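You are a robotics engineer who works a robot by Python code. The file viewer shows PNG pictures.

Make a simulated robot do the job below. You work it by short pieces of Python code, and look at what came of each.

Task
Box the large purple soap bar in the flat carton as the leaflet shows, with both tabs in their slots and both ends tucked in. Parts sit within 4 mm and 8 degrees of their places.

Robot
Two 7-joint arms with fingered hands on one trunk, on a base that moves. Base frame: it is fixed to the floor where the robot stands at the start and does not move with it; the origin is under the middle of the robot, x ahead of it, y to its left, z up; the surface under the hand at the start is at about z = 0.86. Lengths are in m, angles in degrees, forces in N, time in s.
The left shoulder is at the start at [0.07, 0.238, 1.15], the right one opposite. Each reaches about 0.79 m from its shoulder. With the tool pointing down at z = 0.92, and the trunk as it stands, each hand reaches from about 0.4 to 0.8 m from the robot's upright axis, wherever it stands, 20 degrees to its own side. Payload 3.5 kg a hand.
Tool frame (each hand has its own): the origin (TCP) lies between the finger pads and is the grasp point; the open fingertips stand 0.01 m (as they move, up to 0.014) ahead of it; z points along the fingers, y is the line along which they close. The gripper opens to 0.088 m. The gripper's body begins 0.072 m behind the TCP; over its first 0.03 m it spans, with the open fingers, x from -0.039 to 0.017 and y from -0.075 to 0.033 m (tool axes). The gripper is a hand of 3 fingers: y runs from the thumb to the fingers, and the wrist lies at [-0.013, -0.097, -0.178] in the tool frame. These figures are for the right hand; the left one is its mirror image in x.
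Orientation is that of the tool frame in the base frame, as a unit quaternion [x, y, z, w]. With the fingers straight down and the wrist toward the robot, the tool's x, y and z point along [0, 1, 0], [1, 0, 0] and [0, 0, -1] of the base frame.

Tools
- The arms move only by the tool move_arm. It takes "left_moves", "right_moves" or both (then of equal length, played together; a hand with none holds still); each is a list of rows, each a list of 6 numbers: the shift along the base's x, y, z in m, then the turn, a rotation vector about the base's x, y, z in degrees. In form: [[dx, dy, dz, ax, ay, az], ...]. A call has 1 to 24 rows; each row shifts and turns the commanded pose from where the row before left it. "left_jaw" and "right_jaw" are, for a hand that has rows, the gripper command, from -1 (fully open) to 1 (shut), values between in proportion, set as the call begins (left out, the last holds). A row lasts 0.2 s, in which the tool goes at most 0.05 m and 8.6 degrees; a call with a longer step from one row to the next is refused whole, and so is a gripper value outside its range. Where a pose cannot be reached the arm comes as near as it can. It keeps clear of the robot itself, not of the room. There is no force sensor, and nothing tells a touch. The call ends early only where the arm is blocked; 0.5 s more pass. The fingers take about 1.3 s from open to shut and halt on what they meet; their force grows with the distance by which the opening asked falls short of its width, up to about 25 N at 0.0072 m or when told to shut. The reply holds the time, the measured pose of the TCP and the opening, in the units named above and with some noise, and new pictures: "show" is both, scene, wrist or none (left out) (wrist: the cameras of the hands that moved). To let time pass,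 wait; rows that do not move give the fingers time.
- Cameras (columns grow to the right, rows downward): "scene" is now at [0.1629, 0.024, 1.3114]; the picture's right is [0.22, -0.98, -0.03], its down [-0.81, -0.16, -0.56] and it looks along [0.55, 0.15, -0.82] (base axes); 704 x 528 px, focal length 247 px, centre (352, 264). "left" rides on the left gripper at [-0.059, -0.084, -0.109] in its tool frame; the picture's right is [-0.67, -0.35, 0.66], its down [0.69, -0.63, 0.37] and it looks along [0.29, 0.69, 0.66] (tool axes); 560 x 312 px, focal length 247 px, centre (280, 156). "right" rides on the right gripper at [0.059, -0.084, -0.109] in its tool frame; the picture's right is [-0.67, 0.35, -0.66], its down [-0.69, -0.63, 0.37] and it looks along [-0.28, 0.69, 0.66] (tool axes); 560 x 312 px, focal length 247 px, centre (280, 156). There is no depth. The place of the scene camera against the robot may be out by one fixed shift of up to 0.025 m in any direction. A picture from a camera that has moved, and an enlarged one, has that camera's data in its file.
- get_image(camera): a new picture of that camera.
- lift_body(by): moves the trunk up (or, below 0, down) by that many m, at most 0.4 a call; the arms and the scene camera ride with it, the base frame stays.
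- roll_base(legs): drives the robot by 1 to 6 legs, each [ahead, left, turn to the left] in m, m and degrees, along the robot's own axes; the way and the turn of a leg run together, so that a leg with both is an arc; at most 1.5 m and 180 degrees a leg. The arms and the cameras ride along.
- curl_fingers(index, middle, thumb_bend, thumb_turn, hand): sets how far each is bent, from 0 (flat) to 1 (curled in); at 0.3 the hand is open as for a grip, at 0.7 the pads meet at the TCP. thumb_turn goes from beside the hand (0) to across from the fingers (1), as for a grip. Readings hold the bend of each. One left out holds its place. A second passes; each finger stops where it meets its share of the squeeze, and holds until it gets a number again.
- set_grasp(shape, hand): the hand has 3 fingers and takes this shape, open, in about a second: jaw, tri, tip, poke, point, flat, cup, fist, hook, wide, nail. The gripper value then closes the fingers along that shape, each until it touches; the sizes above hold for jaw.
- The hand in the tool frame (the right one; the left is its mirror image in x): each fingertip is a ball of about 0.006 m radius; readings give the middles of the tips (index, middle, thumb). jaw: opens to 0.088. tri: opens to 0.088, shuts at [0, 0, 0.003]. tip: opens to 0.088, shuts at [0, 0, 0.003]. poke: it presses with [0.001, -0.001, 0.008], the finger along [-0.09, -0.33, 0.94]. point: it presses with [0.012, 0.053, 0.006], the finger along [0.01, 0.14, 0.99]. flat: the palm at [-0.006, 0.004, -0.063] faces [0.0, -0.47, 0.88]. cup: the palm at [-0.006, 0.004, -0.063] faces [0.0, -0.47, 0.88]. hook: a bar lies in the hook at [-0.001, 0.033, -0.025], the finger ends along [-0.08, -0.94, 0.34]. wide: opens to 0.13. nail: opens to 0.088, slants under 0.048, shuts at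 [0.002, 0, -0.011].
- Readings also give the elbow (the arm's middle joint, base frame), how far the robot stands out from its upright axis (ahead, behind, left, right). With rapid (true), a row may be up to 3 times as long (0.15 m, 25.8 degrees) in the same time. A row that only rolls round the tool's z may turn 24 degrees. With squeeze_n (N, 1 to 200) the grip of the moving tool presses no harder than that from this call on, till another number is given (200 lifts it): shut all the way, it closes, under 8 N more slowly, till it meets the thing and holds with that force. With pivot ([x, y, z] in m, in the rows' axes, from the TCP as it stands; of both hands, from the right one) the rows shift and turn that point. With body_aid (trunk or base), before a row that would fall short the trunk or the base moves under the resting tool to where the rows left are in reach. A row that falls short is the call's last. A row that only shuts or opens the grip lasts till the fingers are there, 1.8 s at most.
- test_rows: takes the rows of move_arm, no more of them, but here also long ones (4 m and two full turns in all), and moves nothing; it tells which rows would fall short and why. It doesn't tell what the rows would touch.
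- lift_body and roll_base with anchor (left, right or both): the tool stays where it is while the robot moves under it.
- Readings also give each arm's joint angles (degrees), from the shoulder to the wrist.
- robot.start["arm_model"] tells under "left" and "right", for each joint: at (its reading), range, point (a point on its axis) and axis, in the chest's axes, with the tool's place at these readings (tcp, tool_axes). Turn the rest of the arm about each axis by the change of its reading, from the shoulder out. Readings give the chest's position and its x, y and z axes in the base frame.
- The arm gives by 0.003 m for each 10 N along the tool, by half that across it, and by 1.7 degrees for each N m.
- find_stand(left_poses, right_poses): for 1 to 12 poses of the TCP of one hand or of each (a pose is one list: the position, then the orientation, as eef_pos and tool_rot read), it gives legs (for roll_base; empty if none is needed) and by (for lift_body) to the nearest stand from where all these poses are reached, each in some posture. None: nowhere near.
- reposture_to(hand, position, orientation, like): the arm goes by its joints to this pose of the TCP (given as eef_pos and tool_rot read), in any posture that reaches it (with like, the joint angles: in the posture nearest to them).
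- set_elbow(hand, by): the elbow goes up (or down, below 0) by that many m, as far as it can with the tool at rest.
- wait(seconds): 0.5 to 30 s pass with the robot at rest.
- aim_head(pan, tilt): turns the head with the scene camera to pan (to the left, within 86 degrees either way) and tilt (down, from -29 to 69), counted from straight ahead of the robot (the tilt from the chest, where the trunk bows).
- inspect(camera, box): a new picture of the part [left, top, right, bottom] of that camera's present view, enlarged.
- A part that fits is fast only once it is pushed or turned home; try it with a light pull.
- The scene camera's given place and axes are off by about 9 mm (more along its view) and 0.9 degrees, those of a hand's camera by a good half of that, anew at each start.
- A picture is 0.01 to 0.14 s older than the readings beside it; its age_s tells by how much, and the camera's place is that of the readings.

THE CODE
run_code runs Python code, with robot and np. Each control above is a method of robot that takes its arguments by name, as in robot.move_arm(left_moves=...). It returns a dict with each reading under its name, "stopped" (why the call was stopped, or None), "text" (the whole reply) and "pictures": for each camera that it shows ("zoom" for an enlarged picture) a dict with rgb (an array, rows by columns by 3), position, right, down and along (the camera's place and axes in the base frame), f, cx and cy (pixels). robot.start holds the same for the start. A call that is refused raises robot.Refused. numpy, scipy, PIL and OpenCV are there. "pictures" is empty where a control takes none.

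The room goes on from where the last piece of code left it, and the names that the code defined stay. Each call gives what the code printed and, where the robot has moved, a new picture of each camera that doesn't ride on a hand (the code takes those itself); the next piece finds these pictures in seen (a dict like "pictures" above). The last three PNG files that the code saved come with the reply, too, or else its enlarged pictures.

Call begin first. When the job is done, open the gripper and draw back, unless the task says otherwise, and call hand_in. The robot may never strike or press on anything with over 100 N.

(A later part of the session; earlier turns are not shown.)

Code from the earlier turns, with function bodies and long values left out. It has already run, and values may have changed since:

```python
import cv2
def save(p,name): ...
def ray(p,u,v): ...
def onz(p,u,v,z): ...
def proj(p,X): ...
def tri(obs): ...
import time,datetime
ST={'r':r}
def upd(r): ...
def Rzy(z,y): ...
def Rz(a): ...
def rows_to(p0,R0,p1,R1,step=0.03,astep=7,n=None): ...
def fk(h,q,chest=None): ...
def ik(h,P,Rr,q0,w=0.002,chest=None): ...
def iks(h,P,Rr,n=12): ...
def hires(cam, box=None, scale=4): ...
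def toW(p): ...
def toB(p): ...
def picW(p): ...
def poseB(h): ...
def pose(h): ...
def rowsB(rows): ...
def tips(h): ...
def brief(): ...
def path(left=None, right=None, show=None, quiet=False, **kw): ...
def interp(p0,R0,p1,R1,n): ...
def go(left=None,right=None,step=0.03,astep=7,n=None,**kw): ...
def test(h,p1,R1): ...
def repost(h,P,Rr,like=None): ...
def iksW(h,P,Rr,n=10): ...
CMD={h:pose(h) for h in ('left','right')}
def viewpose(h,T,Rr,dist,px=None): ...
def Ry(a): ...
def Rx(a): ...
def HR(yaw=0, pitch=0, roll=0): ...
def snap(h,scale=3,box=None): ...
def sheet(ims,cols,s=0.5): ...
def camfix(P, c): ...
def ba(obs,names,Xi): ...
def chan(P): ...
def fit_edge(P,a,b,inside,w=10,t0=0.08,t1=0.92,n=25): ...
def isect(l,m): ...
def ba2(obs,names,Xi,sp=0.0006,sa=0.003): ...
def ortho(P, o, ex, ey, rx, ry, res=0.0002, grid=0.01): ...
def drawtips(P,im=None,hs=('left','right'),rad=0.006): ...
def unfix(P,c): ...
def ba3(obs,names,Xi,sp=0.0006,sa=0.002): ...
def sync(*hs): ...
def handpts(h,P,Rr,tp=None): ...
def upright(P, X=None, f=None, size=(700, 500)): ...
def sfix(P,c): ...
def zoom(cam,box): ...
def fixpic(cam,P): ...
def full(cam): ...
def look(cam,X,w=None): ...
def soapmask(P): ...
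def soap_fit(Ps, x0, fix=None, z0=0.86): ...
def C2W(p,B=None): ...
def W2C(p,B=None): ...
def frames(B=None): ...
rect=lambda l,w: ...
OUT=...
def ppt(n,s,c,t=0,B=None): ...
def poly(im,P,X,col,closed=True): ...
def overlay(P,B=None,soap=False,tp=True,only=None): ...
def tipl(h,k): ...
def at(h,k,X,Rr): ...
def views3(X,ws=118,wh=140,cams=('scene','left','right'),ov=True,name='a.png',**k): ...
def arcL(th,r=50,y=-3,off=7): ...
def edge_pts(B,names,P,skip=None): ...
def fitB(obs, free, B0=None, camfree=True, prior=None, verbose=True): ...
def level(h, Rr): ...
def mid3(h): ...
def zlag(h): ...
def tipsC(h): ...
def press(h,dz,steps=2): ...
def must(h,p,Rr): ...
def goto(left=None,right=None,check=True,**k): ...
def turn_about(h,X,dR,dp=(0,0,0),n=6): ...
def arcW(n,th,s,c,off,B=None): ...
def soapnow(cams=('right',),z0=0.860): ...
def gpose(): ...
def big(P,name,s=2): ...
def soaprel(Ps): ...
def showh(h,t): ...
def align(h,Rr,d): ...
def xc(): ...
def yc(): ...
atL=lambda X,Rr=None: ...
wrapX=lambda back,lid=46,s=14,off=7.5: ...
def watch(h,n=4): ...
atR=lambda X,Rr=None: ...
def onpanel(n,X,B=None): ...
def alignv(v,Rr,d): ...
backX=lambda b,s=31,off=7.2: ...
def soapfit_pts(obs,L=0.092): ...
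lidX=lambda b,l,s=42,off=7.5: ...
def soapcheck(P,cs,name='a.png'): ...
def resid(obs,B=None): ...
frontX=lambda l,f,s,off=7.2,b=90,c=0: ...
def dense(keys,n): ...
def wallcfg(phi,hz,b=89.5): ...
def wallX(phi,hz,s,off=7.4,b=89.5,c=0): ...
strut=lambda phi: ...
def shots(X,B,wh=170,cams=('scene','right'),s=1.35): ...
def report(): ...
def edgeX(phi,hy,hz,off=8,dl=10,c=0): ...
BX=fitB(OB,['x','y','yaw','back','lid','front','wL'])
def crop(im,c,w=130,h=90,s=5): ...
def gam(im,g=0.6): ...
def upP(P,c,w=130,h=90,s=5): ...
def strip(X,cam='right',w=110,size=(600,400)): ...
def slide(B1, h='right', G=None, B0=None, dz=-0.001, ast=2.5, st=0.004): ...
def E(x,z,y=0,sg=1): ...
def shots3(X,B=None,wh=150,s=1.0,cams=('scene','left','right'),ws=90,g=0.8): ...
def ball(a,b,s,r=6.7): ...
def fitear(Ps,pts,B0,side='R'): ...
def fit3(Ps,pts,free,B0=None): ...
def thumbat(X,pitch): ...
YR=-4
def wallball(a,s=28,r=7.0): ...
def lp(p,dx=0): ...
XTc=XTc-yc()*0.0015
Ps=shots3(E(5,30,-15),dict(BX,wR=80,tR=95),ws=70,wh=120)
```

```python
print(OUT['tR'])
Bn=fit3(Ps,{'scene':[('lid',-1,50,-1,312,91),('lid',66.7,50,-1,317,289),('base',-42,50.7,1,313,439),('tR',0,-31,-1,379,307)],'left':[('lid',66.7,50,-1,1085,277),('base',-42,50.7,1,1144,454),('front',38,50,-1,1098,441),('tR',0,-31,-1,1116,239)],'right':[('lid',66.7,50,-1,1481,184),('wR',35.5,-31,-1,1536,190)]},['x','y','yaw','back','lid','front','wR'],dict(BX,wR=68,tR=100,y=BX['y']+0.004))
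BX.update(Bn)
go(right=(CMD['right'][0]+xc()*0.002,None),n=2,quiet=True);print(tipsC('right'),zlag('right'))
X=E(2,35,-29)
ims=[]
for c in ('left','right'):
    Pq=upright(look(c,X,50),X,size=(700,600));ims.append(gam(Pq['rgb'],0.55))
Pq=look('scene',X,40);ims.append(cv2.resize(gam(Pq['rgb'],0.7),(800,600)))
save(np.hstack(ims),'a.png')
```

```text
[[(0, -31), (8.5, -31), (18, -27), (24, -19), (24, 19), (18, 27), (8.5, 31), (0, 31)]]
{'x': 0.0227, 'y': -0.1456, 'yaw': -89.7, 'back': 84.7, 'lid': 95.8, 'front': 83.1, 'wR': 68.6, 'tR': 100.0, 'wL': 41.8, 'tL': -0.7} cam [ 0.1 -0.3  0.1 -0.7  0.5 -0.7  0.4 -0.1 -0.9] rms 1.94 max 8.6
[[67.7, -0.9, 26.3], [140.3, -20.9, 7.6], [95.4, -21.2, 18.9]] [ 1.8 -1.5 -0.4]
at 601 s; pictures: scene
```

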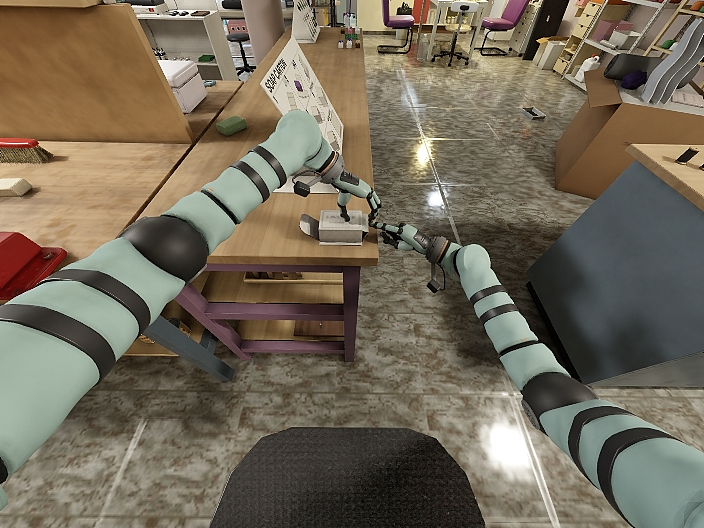

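View /workdir/runs/start0/a.png

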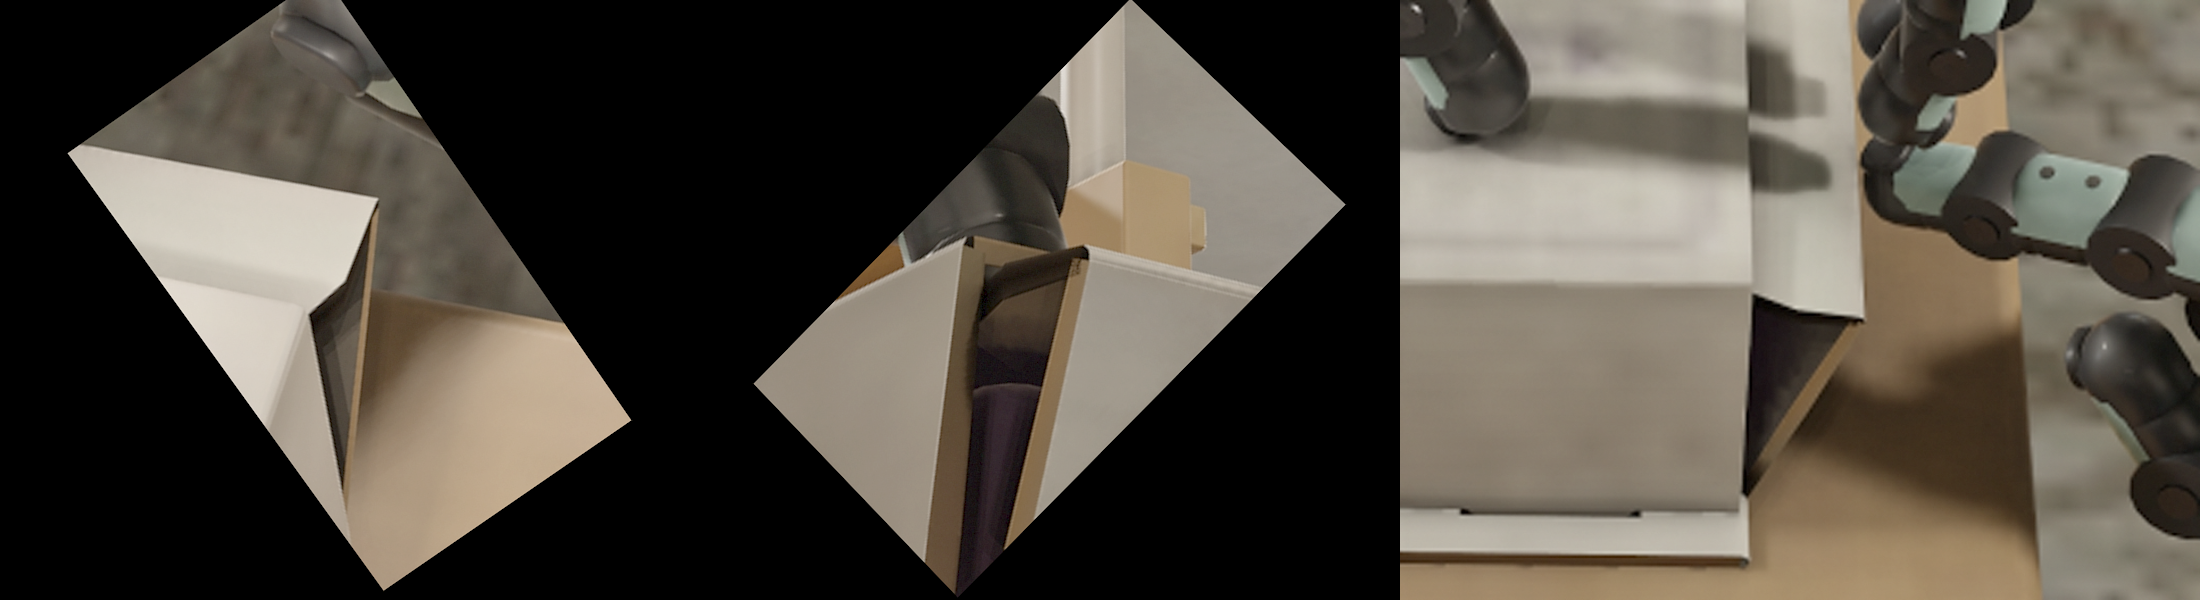

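```python
for i in range(4):
    upd(robot.wait(seconds=0.5));print(tipsC('right')[0],tipsC('left')[2],zlag('left'))
go(right=(CMD['right'][0]+xc()*0.006+[0,0,-0.002],None),n=4,quiet=True);print(tipsC('right'),zlag('right'))
Ps=shots3(E(5,30,-15),ws=70,wh=120)
```

```text
[63.5, -2.7, 36.7] [9.7, -2.2, 48.5] [-0.1  1.5  5.1]
[65.0, -0.6, 33.7] [11.8, -3.3, 48.2] [-1.8 -1.2  4.7]
[64.8, 1.2, 32.5] [9.8, -3.0, 49.5] [-2.7 -0.7  6. ]
[64.8, -0.3, 33.0] [11.5, -3.4, 48.6] [-2.2 -1.7  7. ]
[[75.8, -2.2, 22.7], [145.2, -21.8, 6.6], [100.3, -22.1, 18.3]] [ 1.  -0.2  1. ]
at 605 s; pictures: scene, a.png
```

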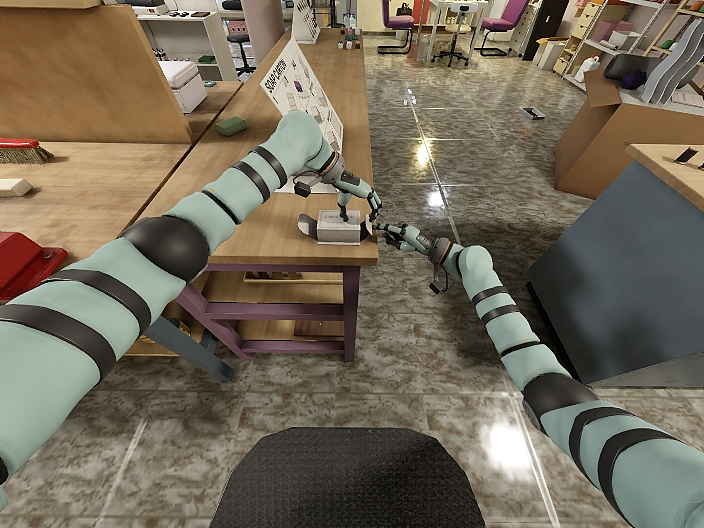

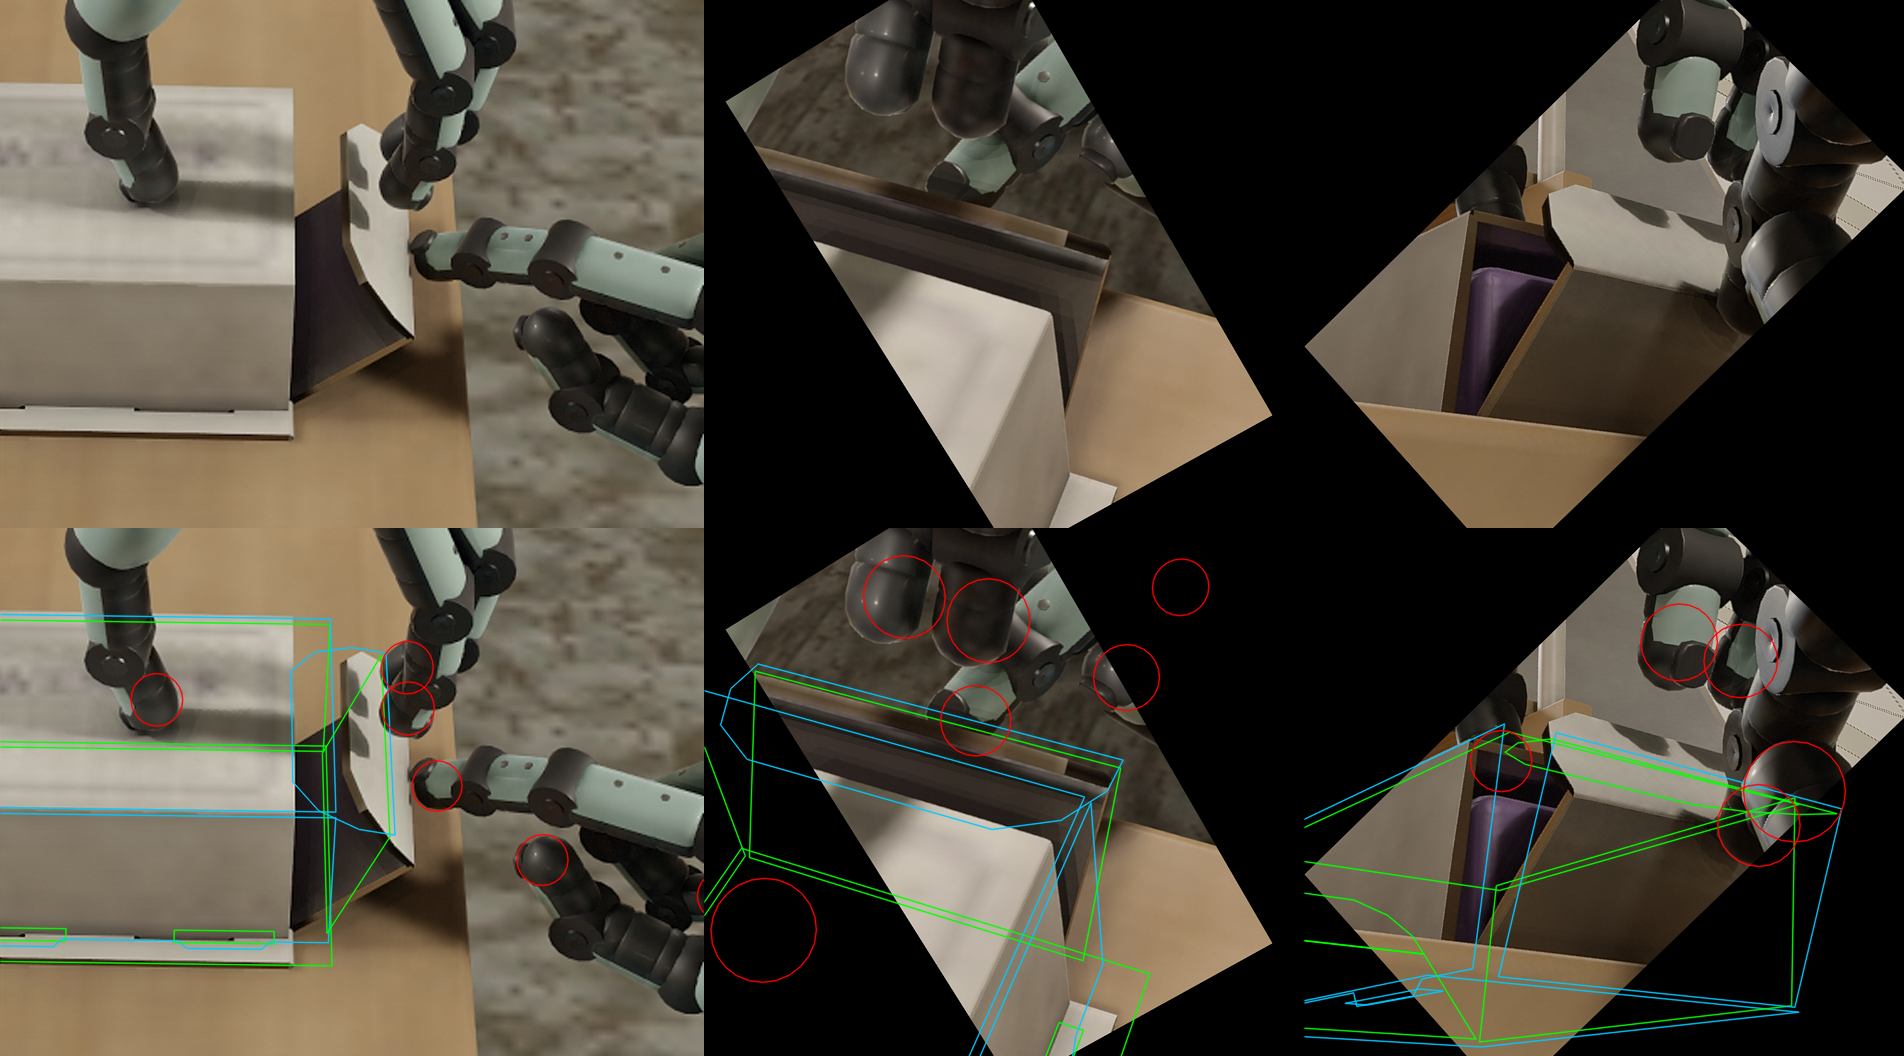

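```python
go(left=(CMD['left'][0]+[0,0,0.02],None),n=4,quiet=True)
go(right=(CMD['right'][0]+xc()*0.04,None),n=4,quiet=True)
sync()
goto(left=(C2W([0,-15,110]),HR(-45,15)))
go(left=(None,None),n=5,left_jaw=-1.0,quiet=True)
BX['y']+=0.009;BX['wR']=43;BX['tR']=86
RG=HR(BX['yaw']+90,20)
goto(left=(C2W([0,2,25])-RG.apply([0,0,0.065]),RG));brief();print(tipsC('left'),ST['r']['left_fingertips'])
Ps=shots3(C2W([25,-10,20]),ws=118,wh=200)
```

```text
left err mm [-1.6 -0.3  0. ]
left [ 0.0028 -0.1367  0.9452] z [ 0.34  0.   -0.94] y [0.94 0.   0.34] w 0.0851 q [55, 20, -41, 104, 35, -108, 91]
right [ 0.0168 -0.289   0.8416] z [ 0.41  0.71 -0.58] y [0.28 0.5  0.82] w 0.0807 q [31, 21, -6, 70, 132, -61, -75]
t 616.1 stopped None
[[4.6, 26.2, 99.1], [-9.0, 28.3, 99.1], [-0.4, -66.7, 66.9]] [[-0.0045, 0.0482, 0.0025], [0.0091, 0.0502, 0.0032], [0.0003, -0.0501, 0.0011]]
at 616 s; pictures: scene, a.png
```

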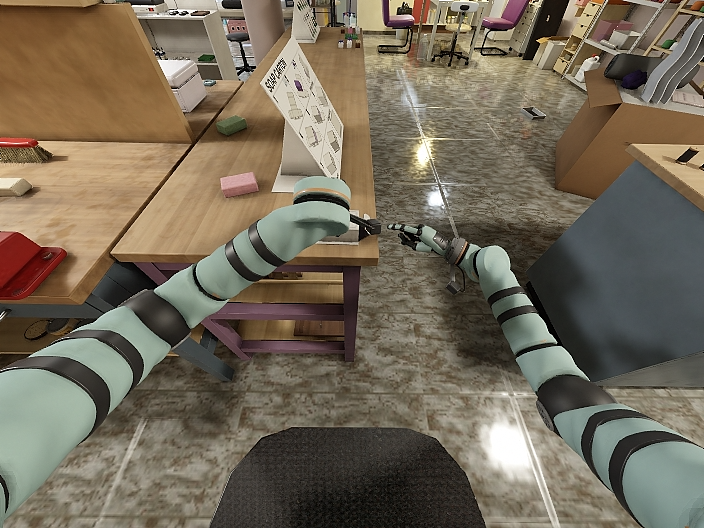

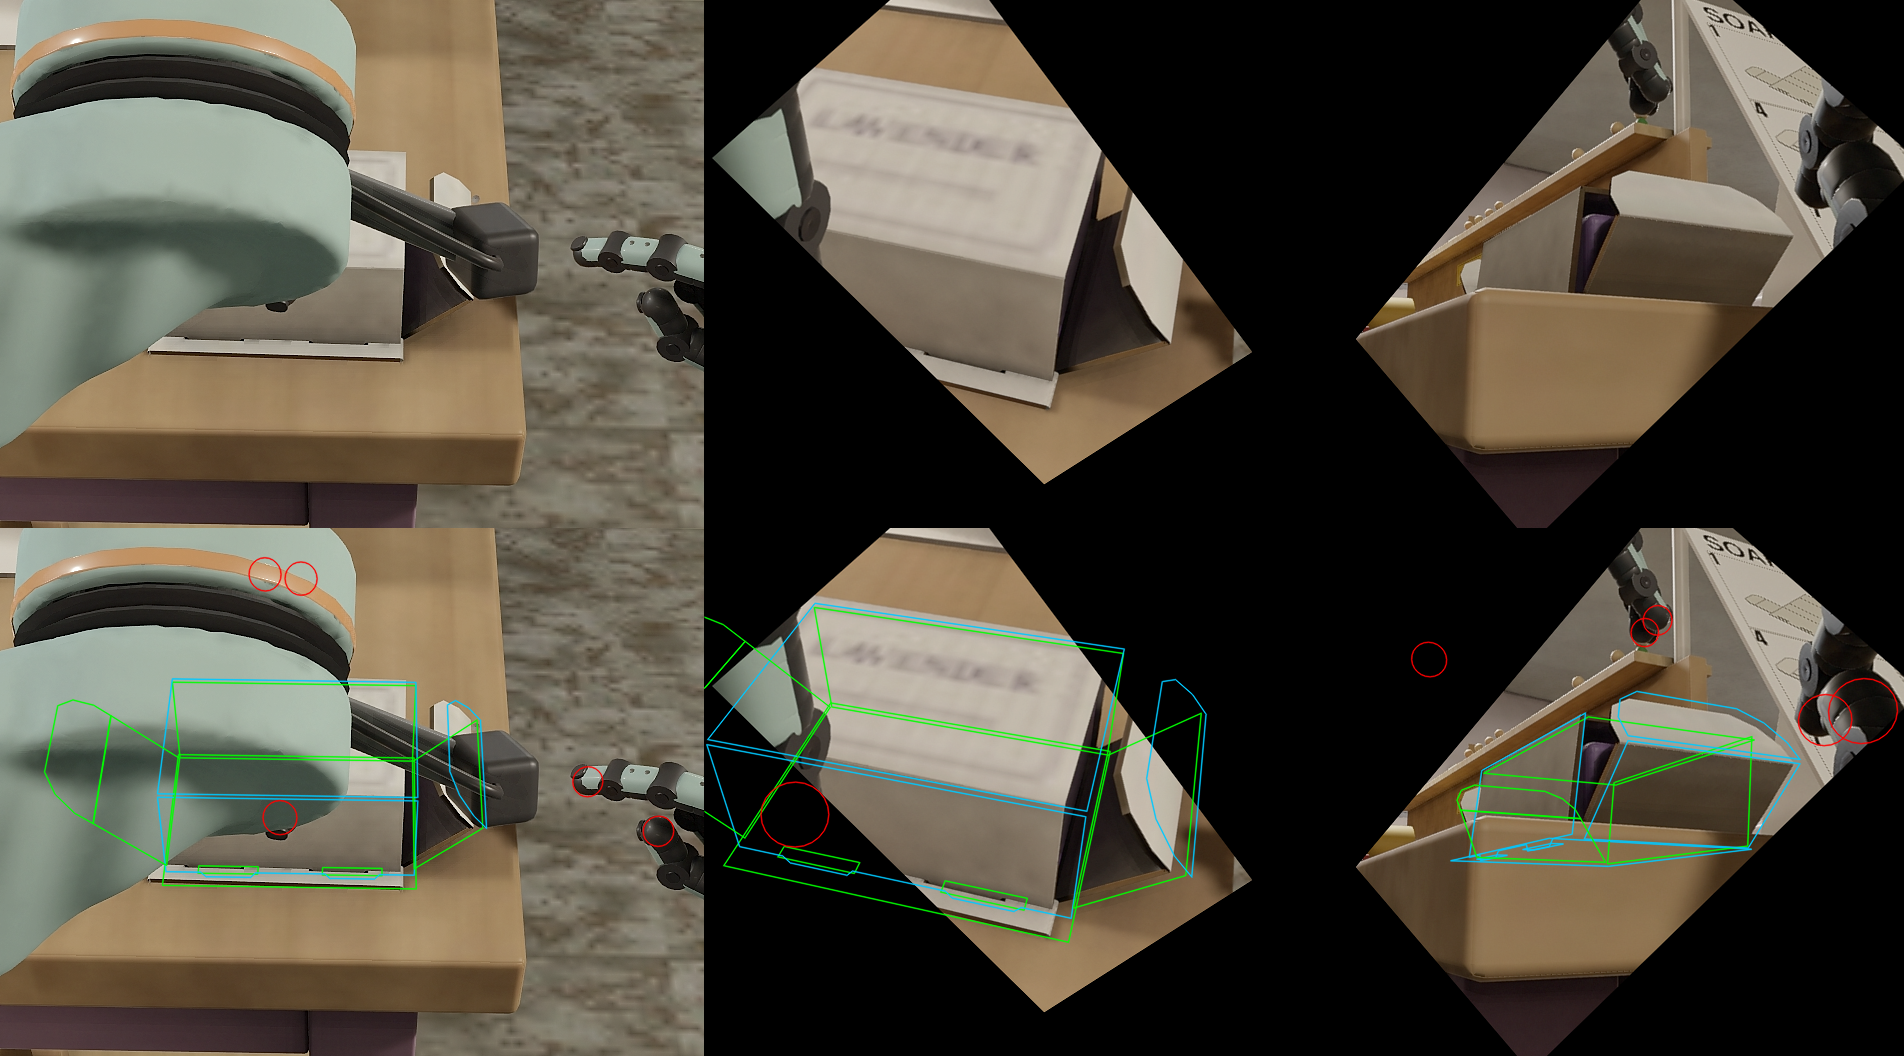

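```python
Bn=fit3(Ps,{'scene':[('lid',-1,50,-1,406,153),('lid',66.7,50,-1,405,269),('base',-42,50.7,1,403,356),('base',-42,-50.7,1,149,350),('tR',0,-31,-1,474,299)],'left':[('lid',66.7,50,-1,1064,277),('base',-42,50.7,1,1049,405),('front',38,50,-1,1055,379),('tR',0,-31,-1,1171,343),('tR',24,-19,1,1115,238)],'right':[('lid',66.7,50,-1,1581,186),('wR',35.5,-31,-1,1622,213),('wR',35.5,31,-1,1793,235),('tR',24,-19,-1,1627,170)]},['x','y','yaw','back','lid','front','wR','tR'])
BX.update(Bn)
Rv=HR(75,15);t=viewpose('right',E(0,25,0),Rv,0.20);showh('right',t)
goto(right=t);brief()
X=E(0,22,0);Pv=upright(look('right',X,140),X,size=(800,600));Pv['rgb']=gam(Pv['rgb'],0.7)
save(np.hstack([Pv['rgb'],overlay(Pv)]),'b.png')
```

```text
{'x': 0.0251, 'y': -0.1324, 'yaw': -91.0, 'back': 85.1, 'lid': 95.4, 'front': 85.0, 'wR': 43.4, 'tR': 88.7, 'wL': 41.8, 'tL': -0.7} cam [ 0.1  0.   0.1 -0.1 -0.1 -0.2  0.   0.1 -0.3] rms 1.56 max 8.2
{'idx': [48.0, 73.0, 96.0], 'mid': [119.0, 76.0, 127.0], 'thb': [78.0, 62.0, 111.0], 'cam': [192.0, -12.0, 166.0], 'wrist': [239.0, 51.0, 229.0], 'b1': [203.0, 87.0, 150.0], 'b2': [189.0, 33.0, 150.0]}
left [ 0.0029 -0.1366  0.9451] z [ 0.34  0.   -0.94] y [0.94 0.   0.34] w 0.0851 q [55, 20, -41, 104, 35, -108, 91]
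right [ 0.0949 -0.2343  0.9418] z [ 0.07  0.25 -0.97] y [0.25 0.93 0.26] w 0.0807 q [75, 27, -33, 43, 118, -80, -38]
t 619.7 stopped None
at 620 s; pictures: scene, b.png
```

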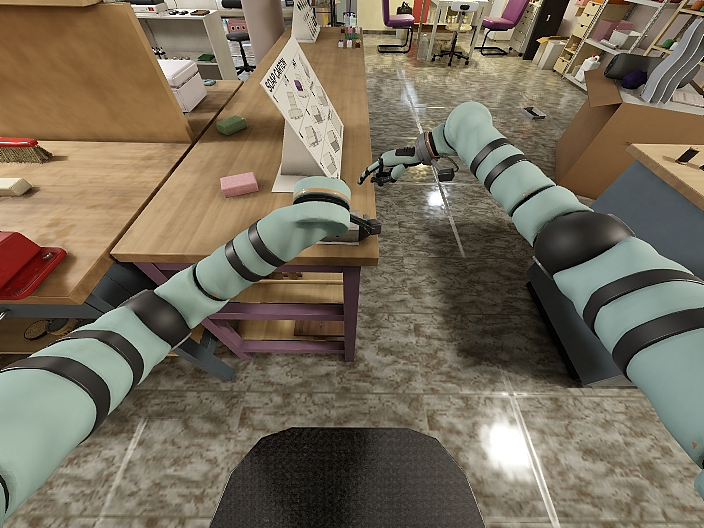

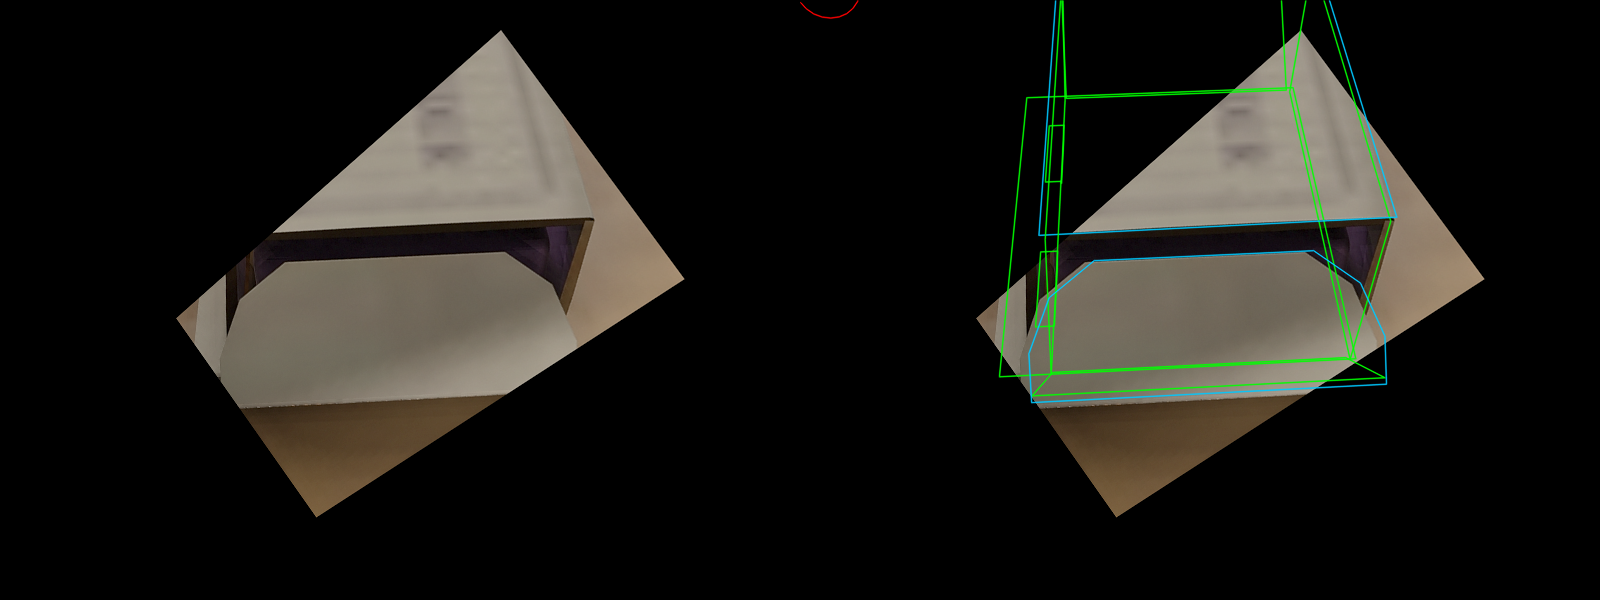

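```python
RG=HR(BX['yaw']+90,19.5)
midT=(tipl('left',(0,1))+tipl('left',2))/2
PGd=C2W([0,1.5,25.5])-RG.apply(midT)
goto(left=(PGd-RG.apply([0,0,0.04]),RG),step=0.01);goto(left=(PGd,RG),step=0.006);print(tipsC('left'))
def endview(w=210):
    X=E(0,25,0);Pv=upright(look('right',X,w),X,size=(800,600),f=1400);Pv['rgb']=gam(Pv['rgb'],0.7);return Pv
V0=endview()
go(left=(None,None),n=1,left_jaw=1.0,squeeze_n=6,quiet=True);go(left=(None,None),n=6,quiet=True)
print(tipsC('left'),ST['r']['left_width'],zlag('left'))
V1=endview()
save(np.vstack([np.hstack([V0['rgb'],V1['rgb']]),np.hstack([overlay(V0),overlay(V1)])]),'b.png')
```

```text
left err mm [ 1.7 -0.7  0.9]
left err mm [-1.7  1.4  0.1]
[[4.2, 45.9, 41.1], [-9.4, 48.0, 41.0], [-0.2, -47.4, 10.1]]
[[4.4, 42.7, 37.8], [-9.0, 40.2, 38.0], [-0.5, -40.5, 10.0]] 0.0766 [-1.6  1.5 -0.1]
at 627 s; pictures: scene, b.png
```

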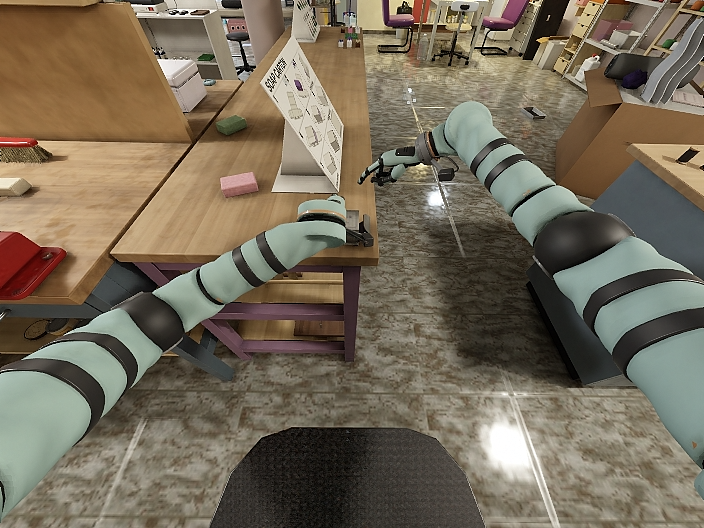

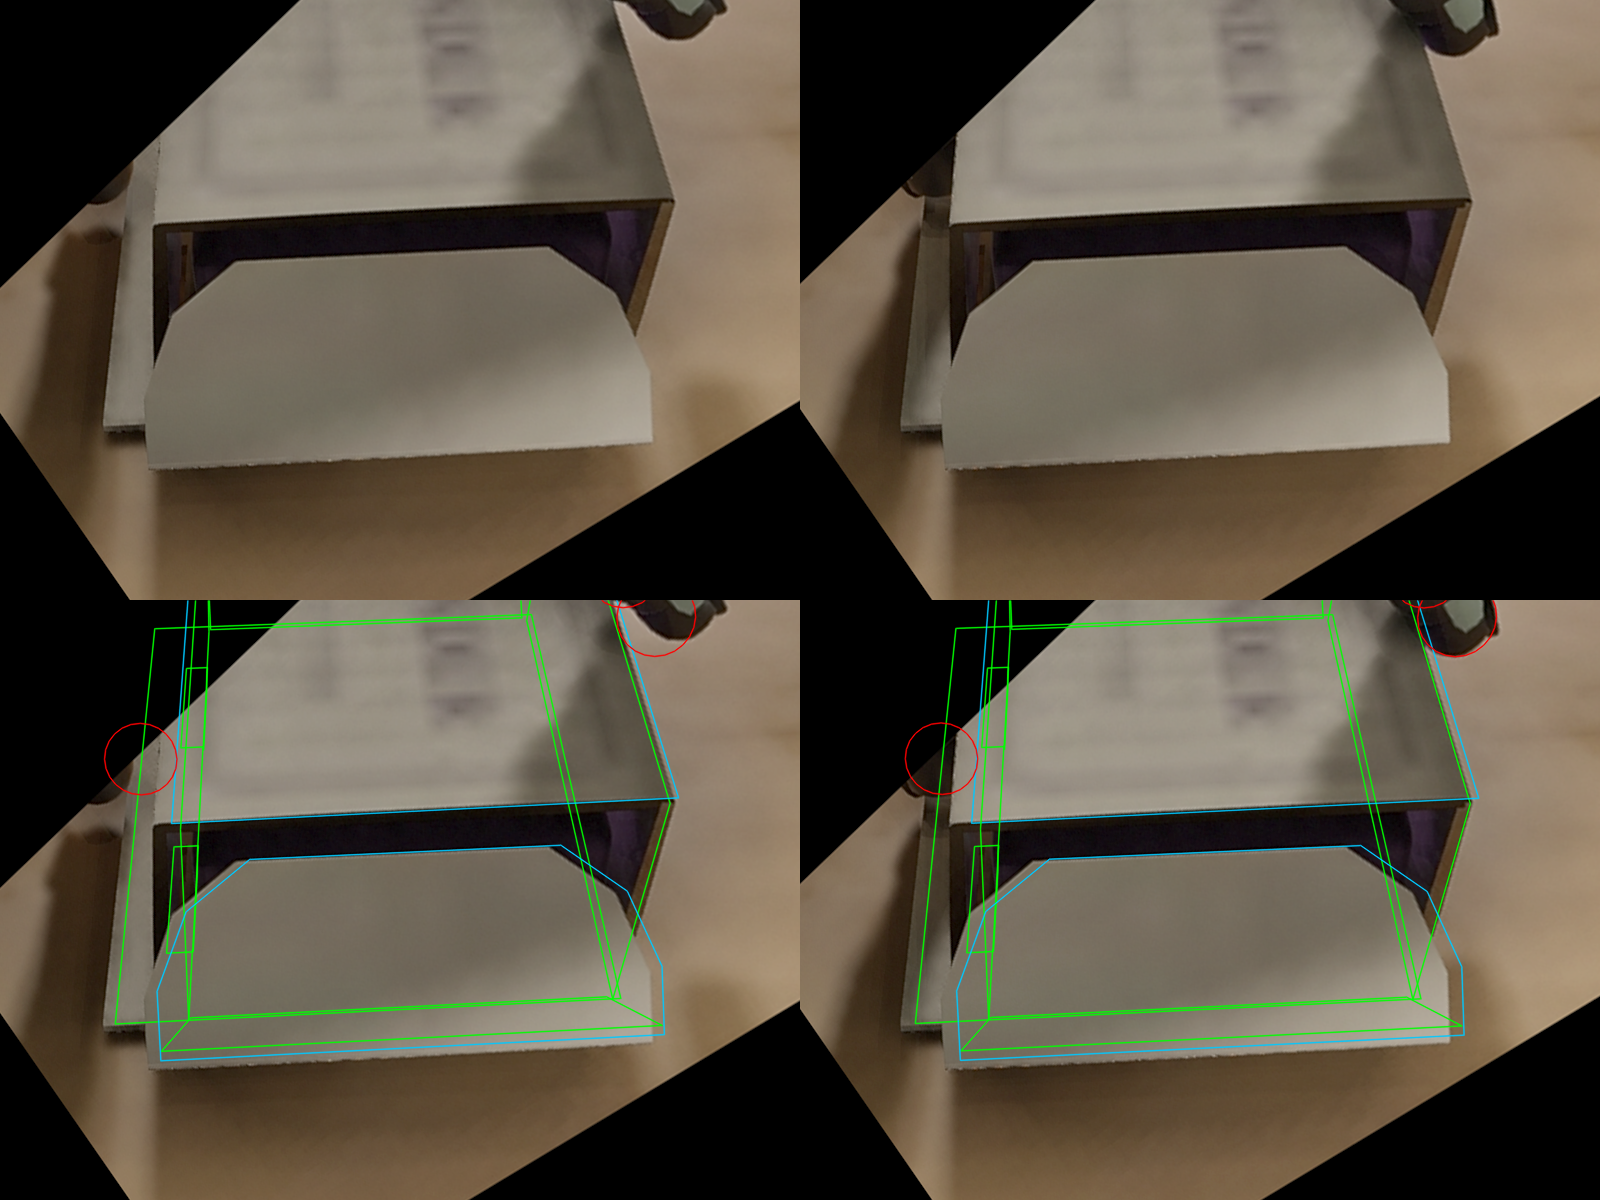

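```python
def g32(P): return cv2.GaussianBlur(cv2.cvtColor(np.ascontiguousarray(P['rgb']),cv2.COLOR_RGB2GRAY).astype(np.float32),(0,0),1.0)
def track(Pa,Pb,u,v,r=22,m=45):
    a=g32(Pa)[v-r:v+r,u-r:u+r];b=g32(Pb)[v-r-m:v+r+m,max(u-r-m,0):u+r+m]
    c=cv2.matchTemplate(b,a,cv2.TM_CCOEFF_NORMED);j,i=np.unravel_index(c.argmax(),c.shape);return (i-m,j-m,round(float(c.max()),2))
def shear(Pb): 
    return {k:track(V0,Pb,*p) for k,p in dict(lidF=(155,226),lidB=(670,202),tuckF=(235,262),tuckB=(549,247),ledge=(106,428)).items()}
print(6,shear(V1));Vs=[]
for F in (10,15):
    go(left=(None,None),n=6,left_jaw=1.0,squeeze_n=F,quiet=True)
    Vs.append(endview());print(F,shear(Vs[-1]),tipsC('left'),ST['r']['left_width'])
save(np.hstack([v['rgb'] for v in Vs]),'b.png')
```

```text
6 {'lidF': (np.int64(41), np.int64(-3), 0.74), 'lidB': (np.int64(-3), np.int64(0), 0.99), 'tuckF': (np.int64(-3), np.int64(0), 1.0), 'tuckB': (np.int64(-3), np.int64(0), 1.0), 'ledge': (np.int64(-2), np.int64(1), 0.96)}
10 {'lidF': (np.int64(40), np.int64(-2), 0.74), 'lidB': (np.int64(-3), np.int64(0), 0.99), 'tuckF': (np.int64(-3), np.int64(0), 1.0), 'tuckB': (np.int64(-3), np.int64(0), 1.0), 'ledge': (np.int64(-2), np.int64(1), 0.96)} [[6.0, 41.1, 37.4], [-9.0, 40.1, 38.0], [-0.2, -38.9, 11.4]] 0.0745
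15 {'lidF': (np.int64(40), np.int64(-3), 0.74), 'lidB': (np.int64(-3), np.int64(-1), 0.99), 'tuckF': (np.int64(-2), np.int64(-1), 1.0), 'tuckB': (np.int64(-2), np.int64(-1), 1.0), 'ledge': (np.int64(-2), np.int64(1), 0.96)} [[5.1, 39.8, 38.3], [-9.4, 39.4, 38.8], [-0.1, -38.9, 11.6]] 0.0749
at 630 s; pictures: scene, b.png
```

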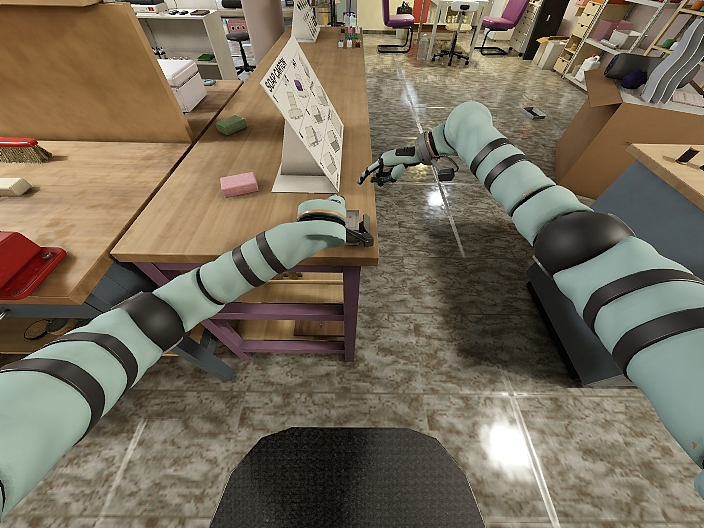

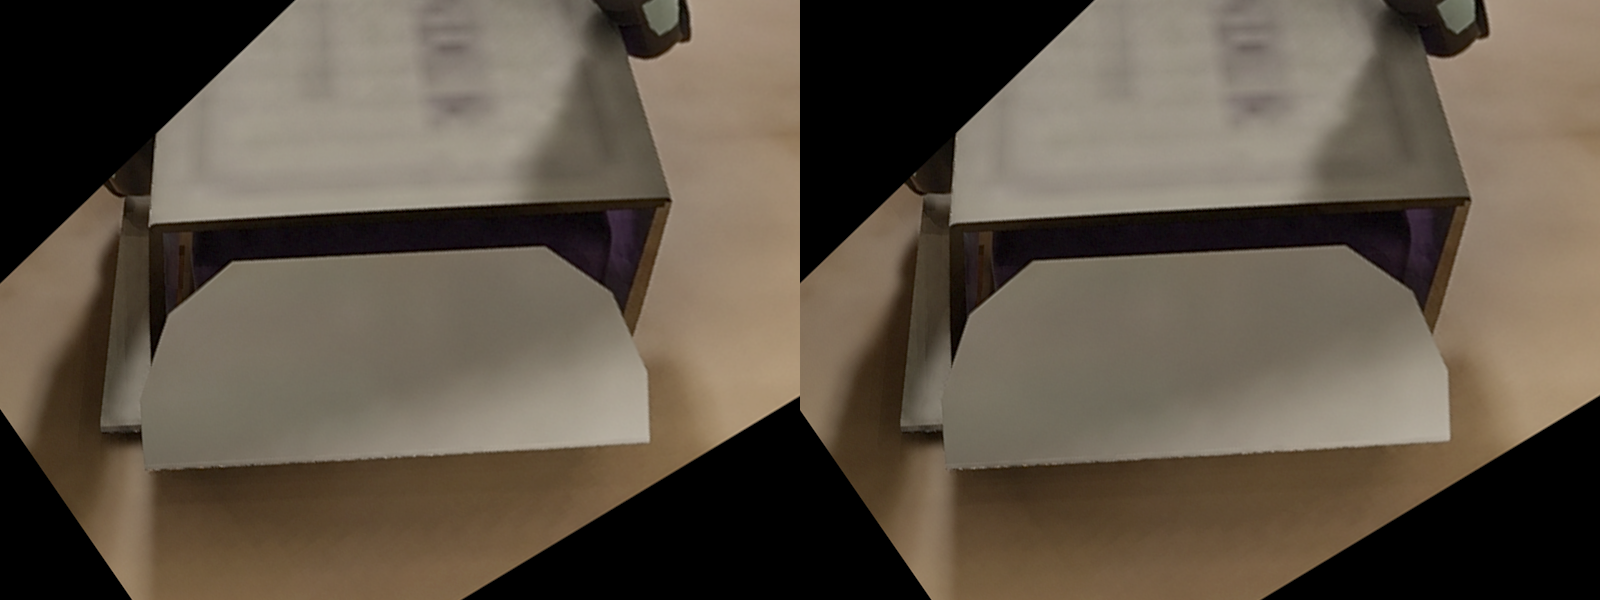

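```python
print(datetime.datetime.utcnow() if hasattr(datetime,'datetime') else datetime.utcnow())
Vq=Vs[-1]
obs=[(Vq,1,[('lid',66.7,50,-1,150,224),('lid',-1,50,-1,670,198),('tR',24,-19,-1,232,261),('tR',24,19,-1,547,246),('tR',18,-27,-1,169,314),('tR',18,27,-1,613,292),('tR',0,-31,-1,147,468),('tR',0,31,-1,650,440),('base',-42,50.7,1,101,426)])]
Bq=fitB(obs,['x','y','yaw','back','lid','wR','tR'],BX)
print('front wall inner face at z=37:',W2C(ppt('front',3,50,1,Bq),Bq).round(1),'back',W2C(ppt('back',36,50,1,Bq),Bq).round(1))
jv=1-2*0.0695/0.088
go(left=(None,None),n=8,left_jaw=float(jv),squeeze_n=25,quiet=True)
V2=endview();print(shear(V2),tipsC('left'),ST['r']['left_width'],zlag('left'))
save(np.hstack([overlay(Vq,Bq),V2['rgb']]),'b.png')
```

```text
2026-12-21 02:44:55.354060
{'x': 0.0229, 'y': -0.1326, 'yaw': -90.6, 'back': 85.0, 'lid': 95.3, 'front': 85.0, 'wR': 43.3, 'tR': 86.9, 'wL': 41.8, 'tL': -0.7} cam [ 0.  0. -0.] rms 1.33 max 4.3
front wall inner face at z=37: [ 50.  -28.5  36.5] back [50.  35.2 36.9]
{'lidF': (np.int64(-7), np.int64(-1), 0.75), 'lidB': (np.int64(-7), np.int64(-1), 1.0), 'tuckF': (np.int64(-7), np.int64(-2), 1.0), 'tuckB': (np.int64(-7), np.int64(-1), 1.0), 'ledge': (np.int64(-6), np.int64(0), 0.95)} [[5.2, 39.7, 38.4], [-9.0, 39.3, 37.3], [0.1, -38.9, 11.3]] 0.0746 [-1.8  1.4  0.3]
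at 632 s; pictures: scene, b.png
```

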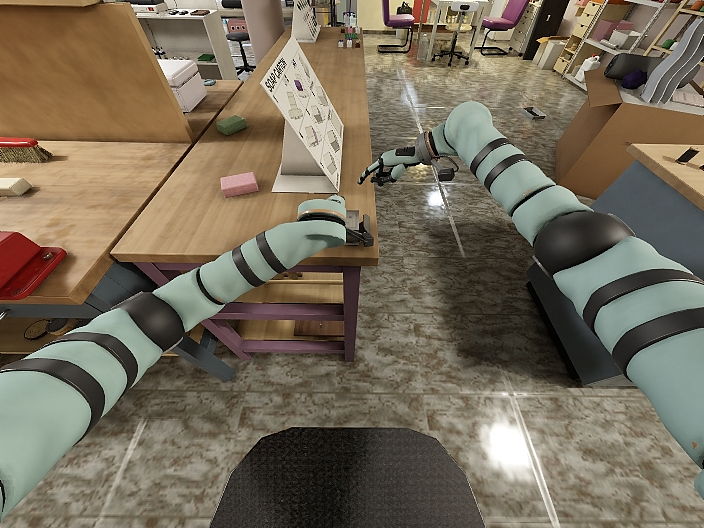

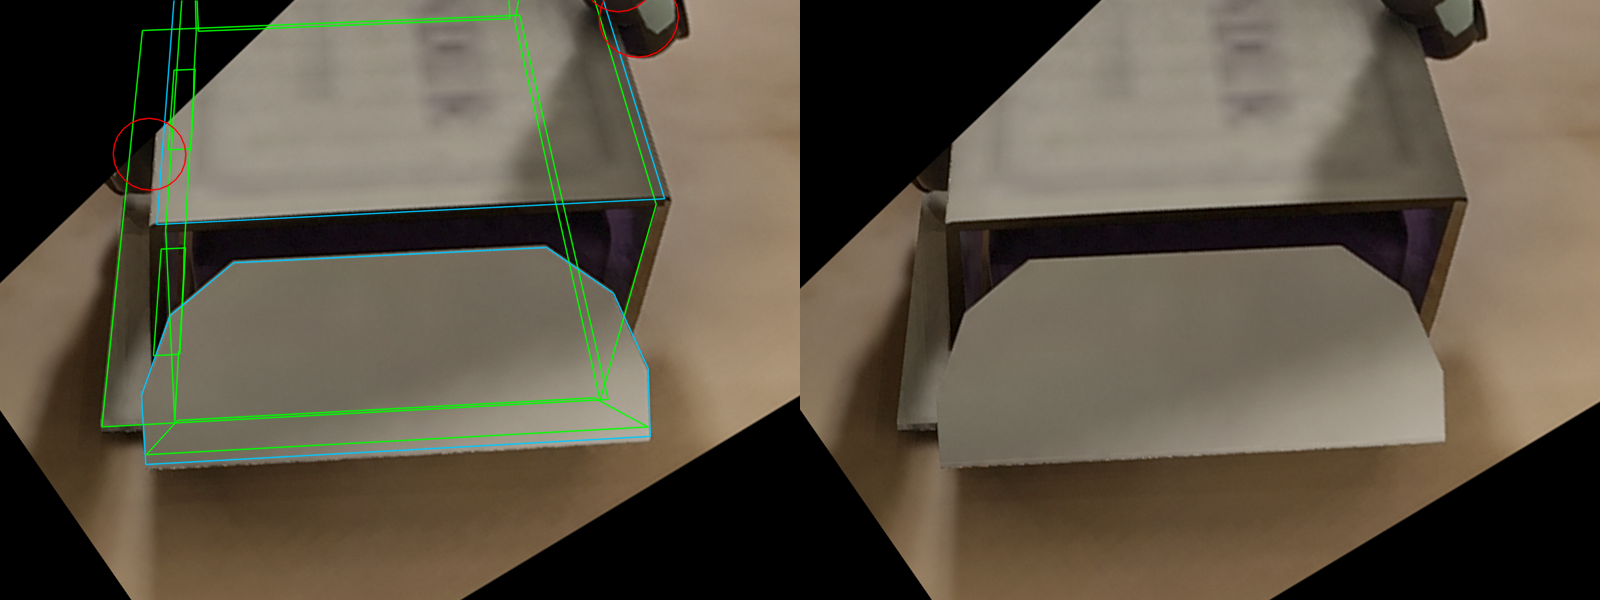

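```python
go(left=(None,None),n=4,left_jaw=1.0,squeeze_n=8,quiet=True)
goto(right=(np.array([0.02,-0.33,0.93]),HR(60,35)))
BX['x']=0.024
slide(dict(x=0.024,y=BX['y']-0.016,yaw=BX['yaw']),h='left',dz=-0.0005)
go(left=(None,None),n=6,left_jaw=-1.0,quiet=True)
go(left=(CMD['left'][0]-RG.apply([0,0,0.06]),None),step=0.01,quiet=True)
goto(left=(C2W([10,-10,110]),HR(-50,10)))
go(left=(None,None),n=5,left_jaw=0.0,quiet=True)
TF=tipl('left',(0,1)).copy();TT=tipl('left',2).copy();print(TF,TT)
RL=HR(BX['yaw'],10)
goto(left=(E(10,75,0)-RL.apply(TF),RL))
RR=HR(60,50);TR=tipl('right',0).copy()
goto(right=atR(E(55,12,-4)));print(tipsC('left'),tipsC('right'))
Ps=shots3(E(10,25,-10))
```

```text
right err mm [ 0.3 -2.5 -2.8]
left err mm [-0.3  1.2  0.7]
[0.0025 0.0269 0.0033] [-0.0006 -0.0278  0.0034]
left err mm [-2.2  0.6 -1.4]
[[60.1, -9.8, 73.5], [59.8, 5.8, 74.4], [6.1, -4.7, 64.2]] [[105.6, -3.9, 11.3], [179.8, -22.5, -2.0], [134.2, -23.2, 6.3]]
at 657 s; pictures: scene, a.png
```

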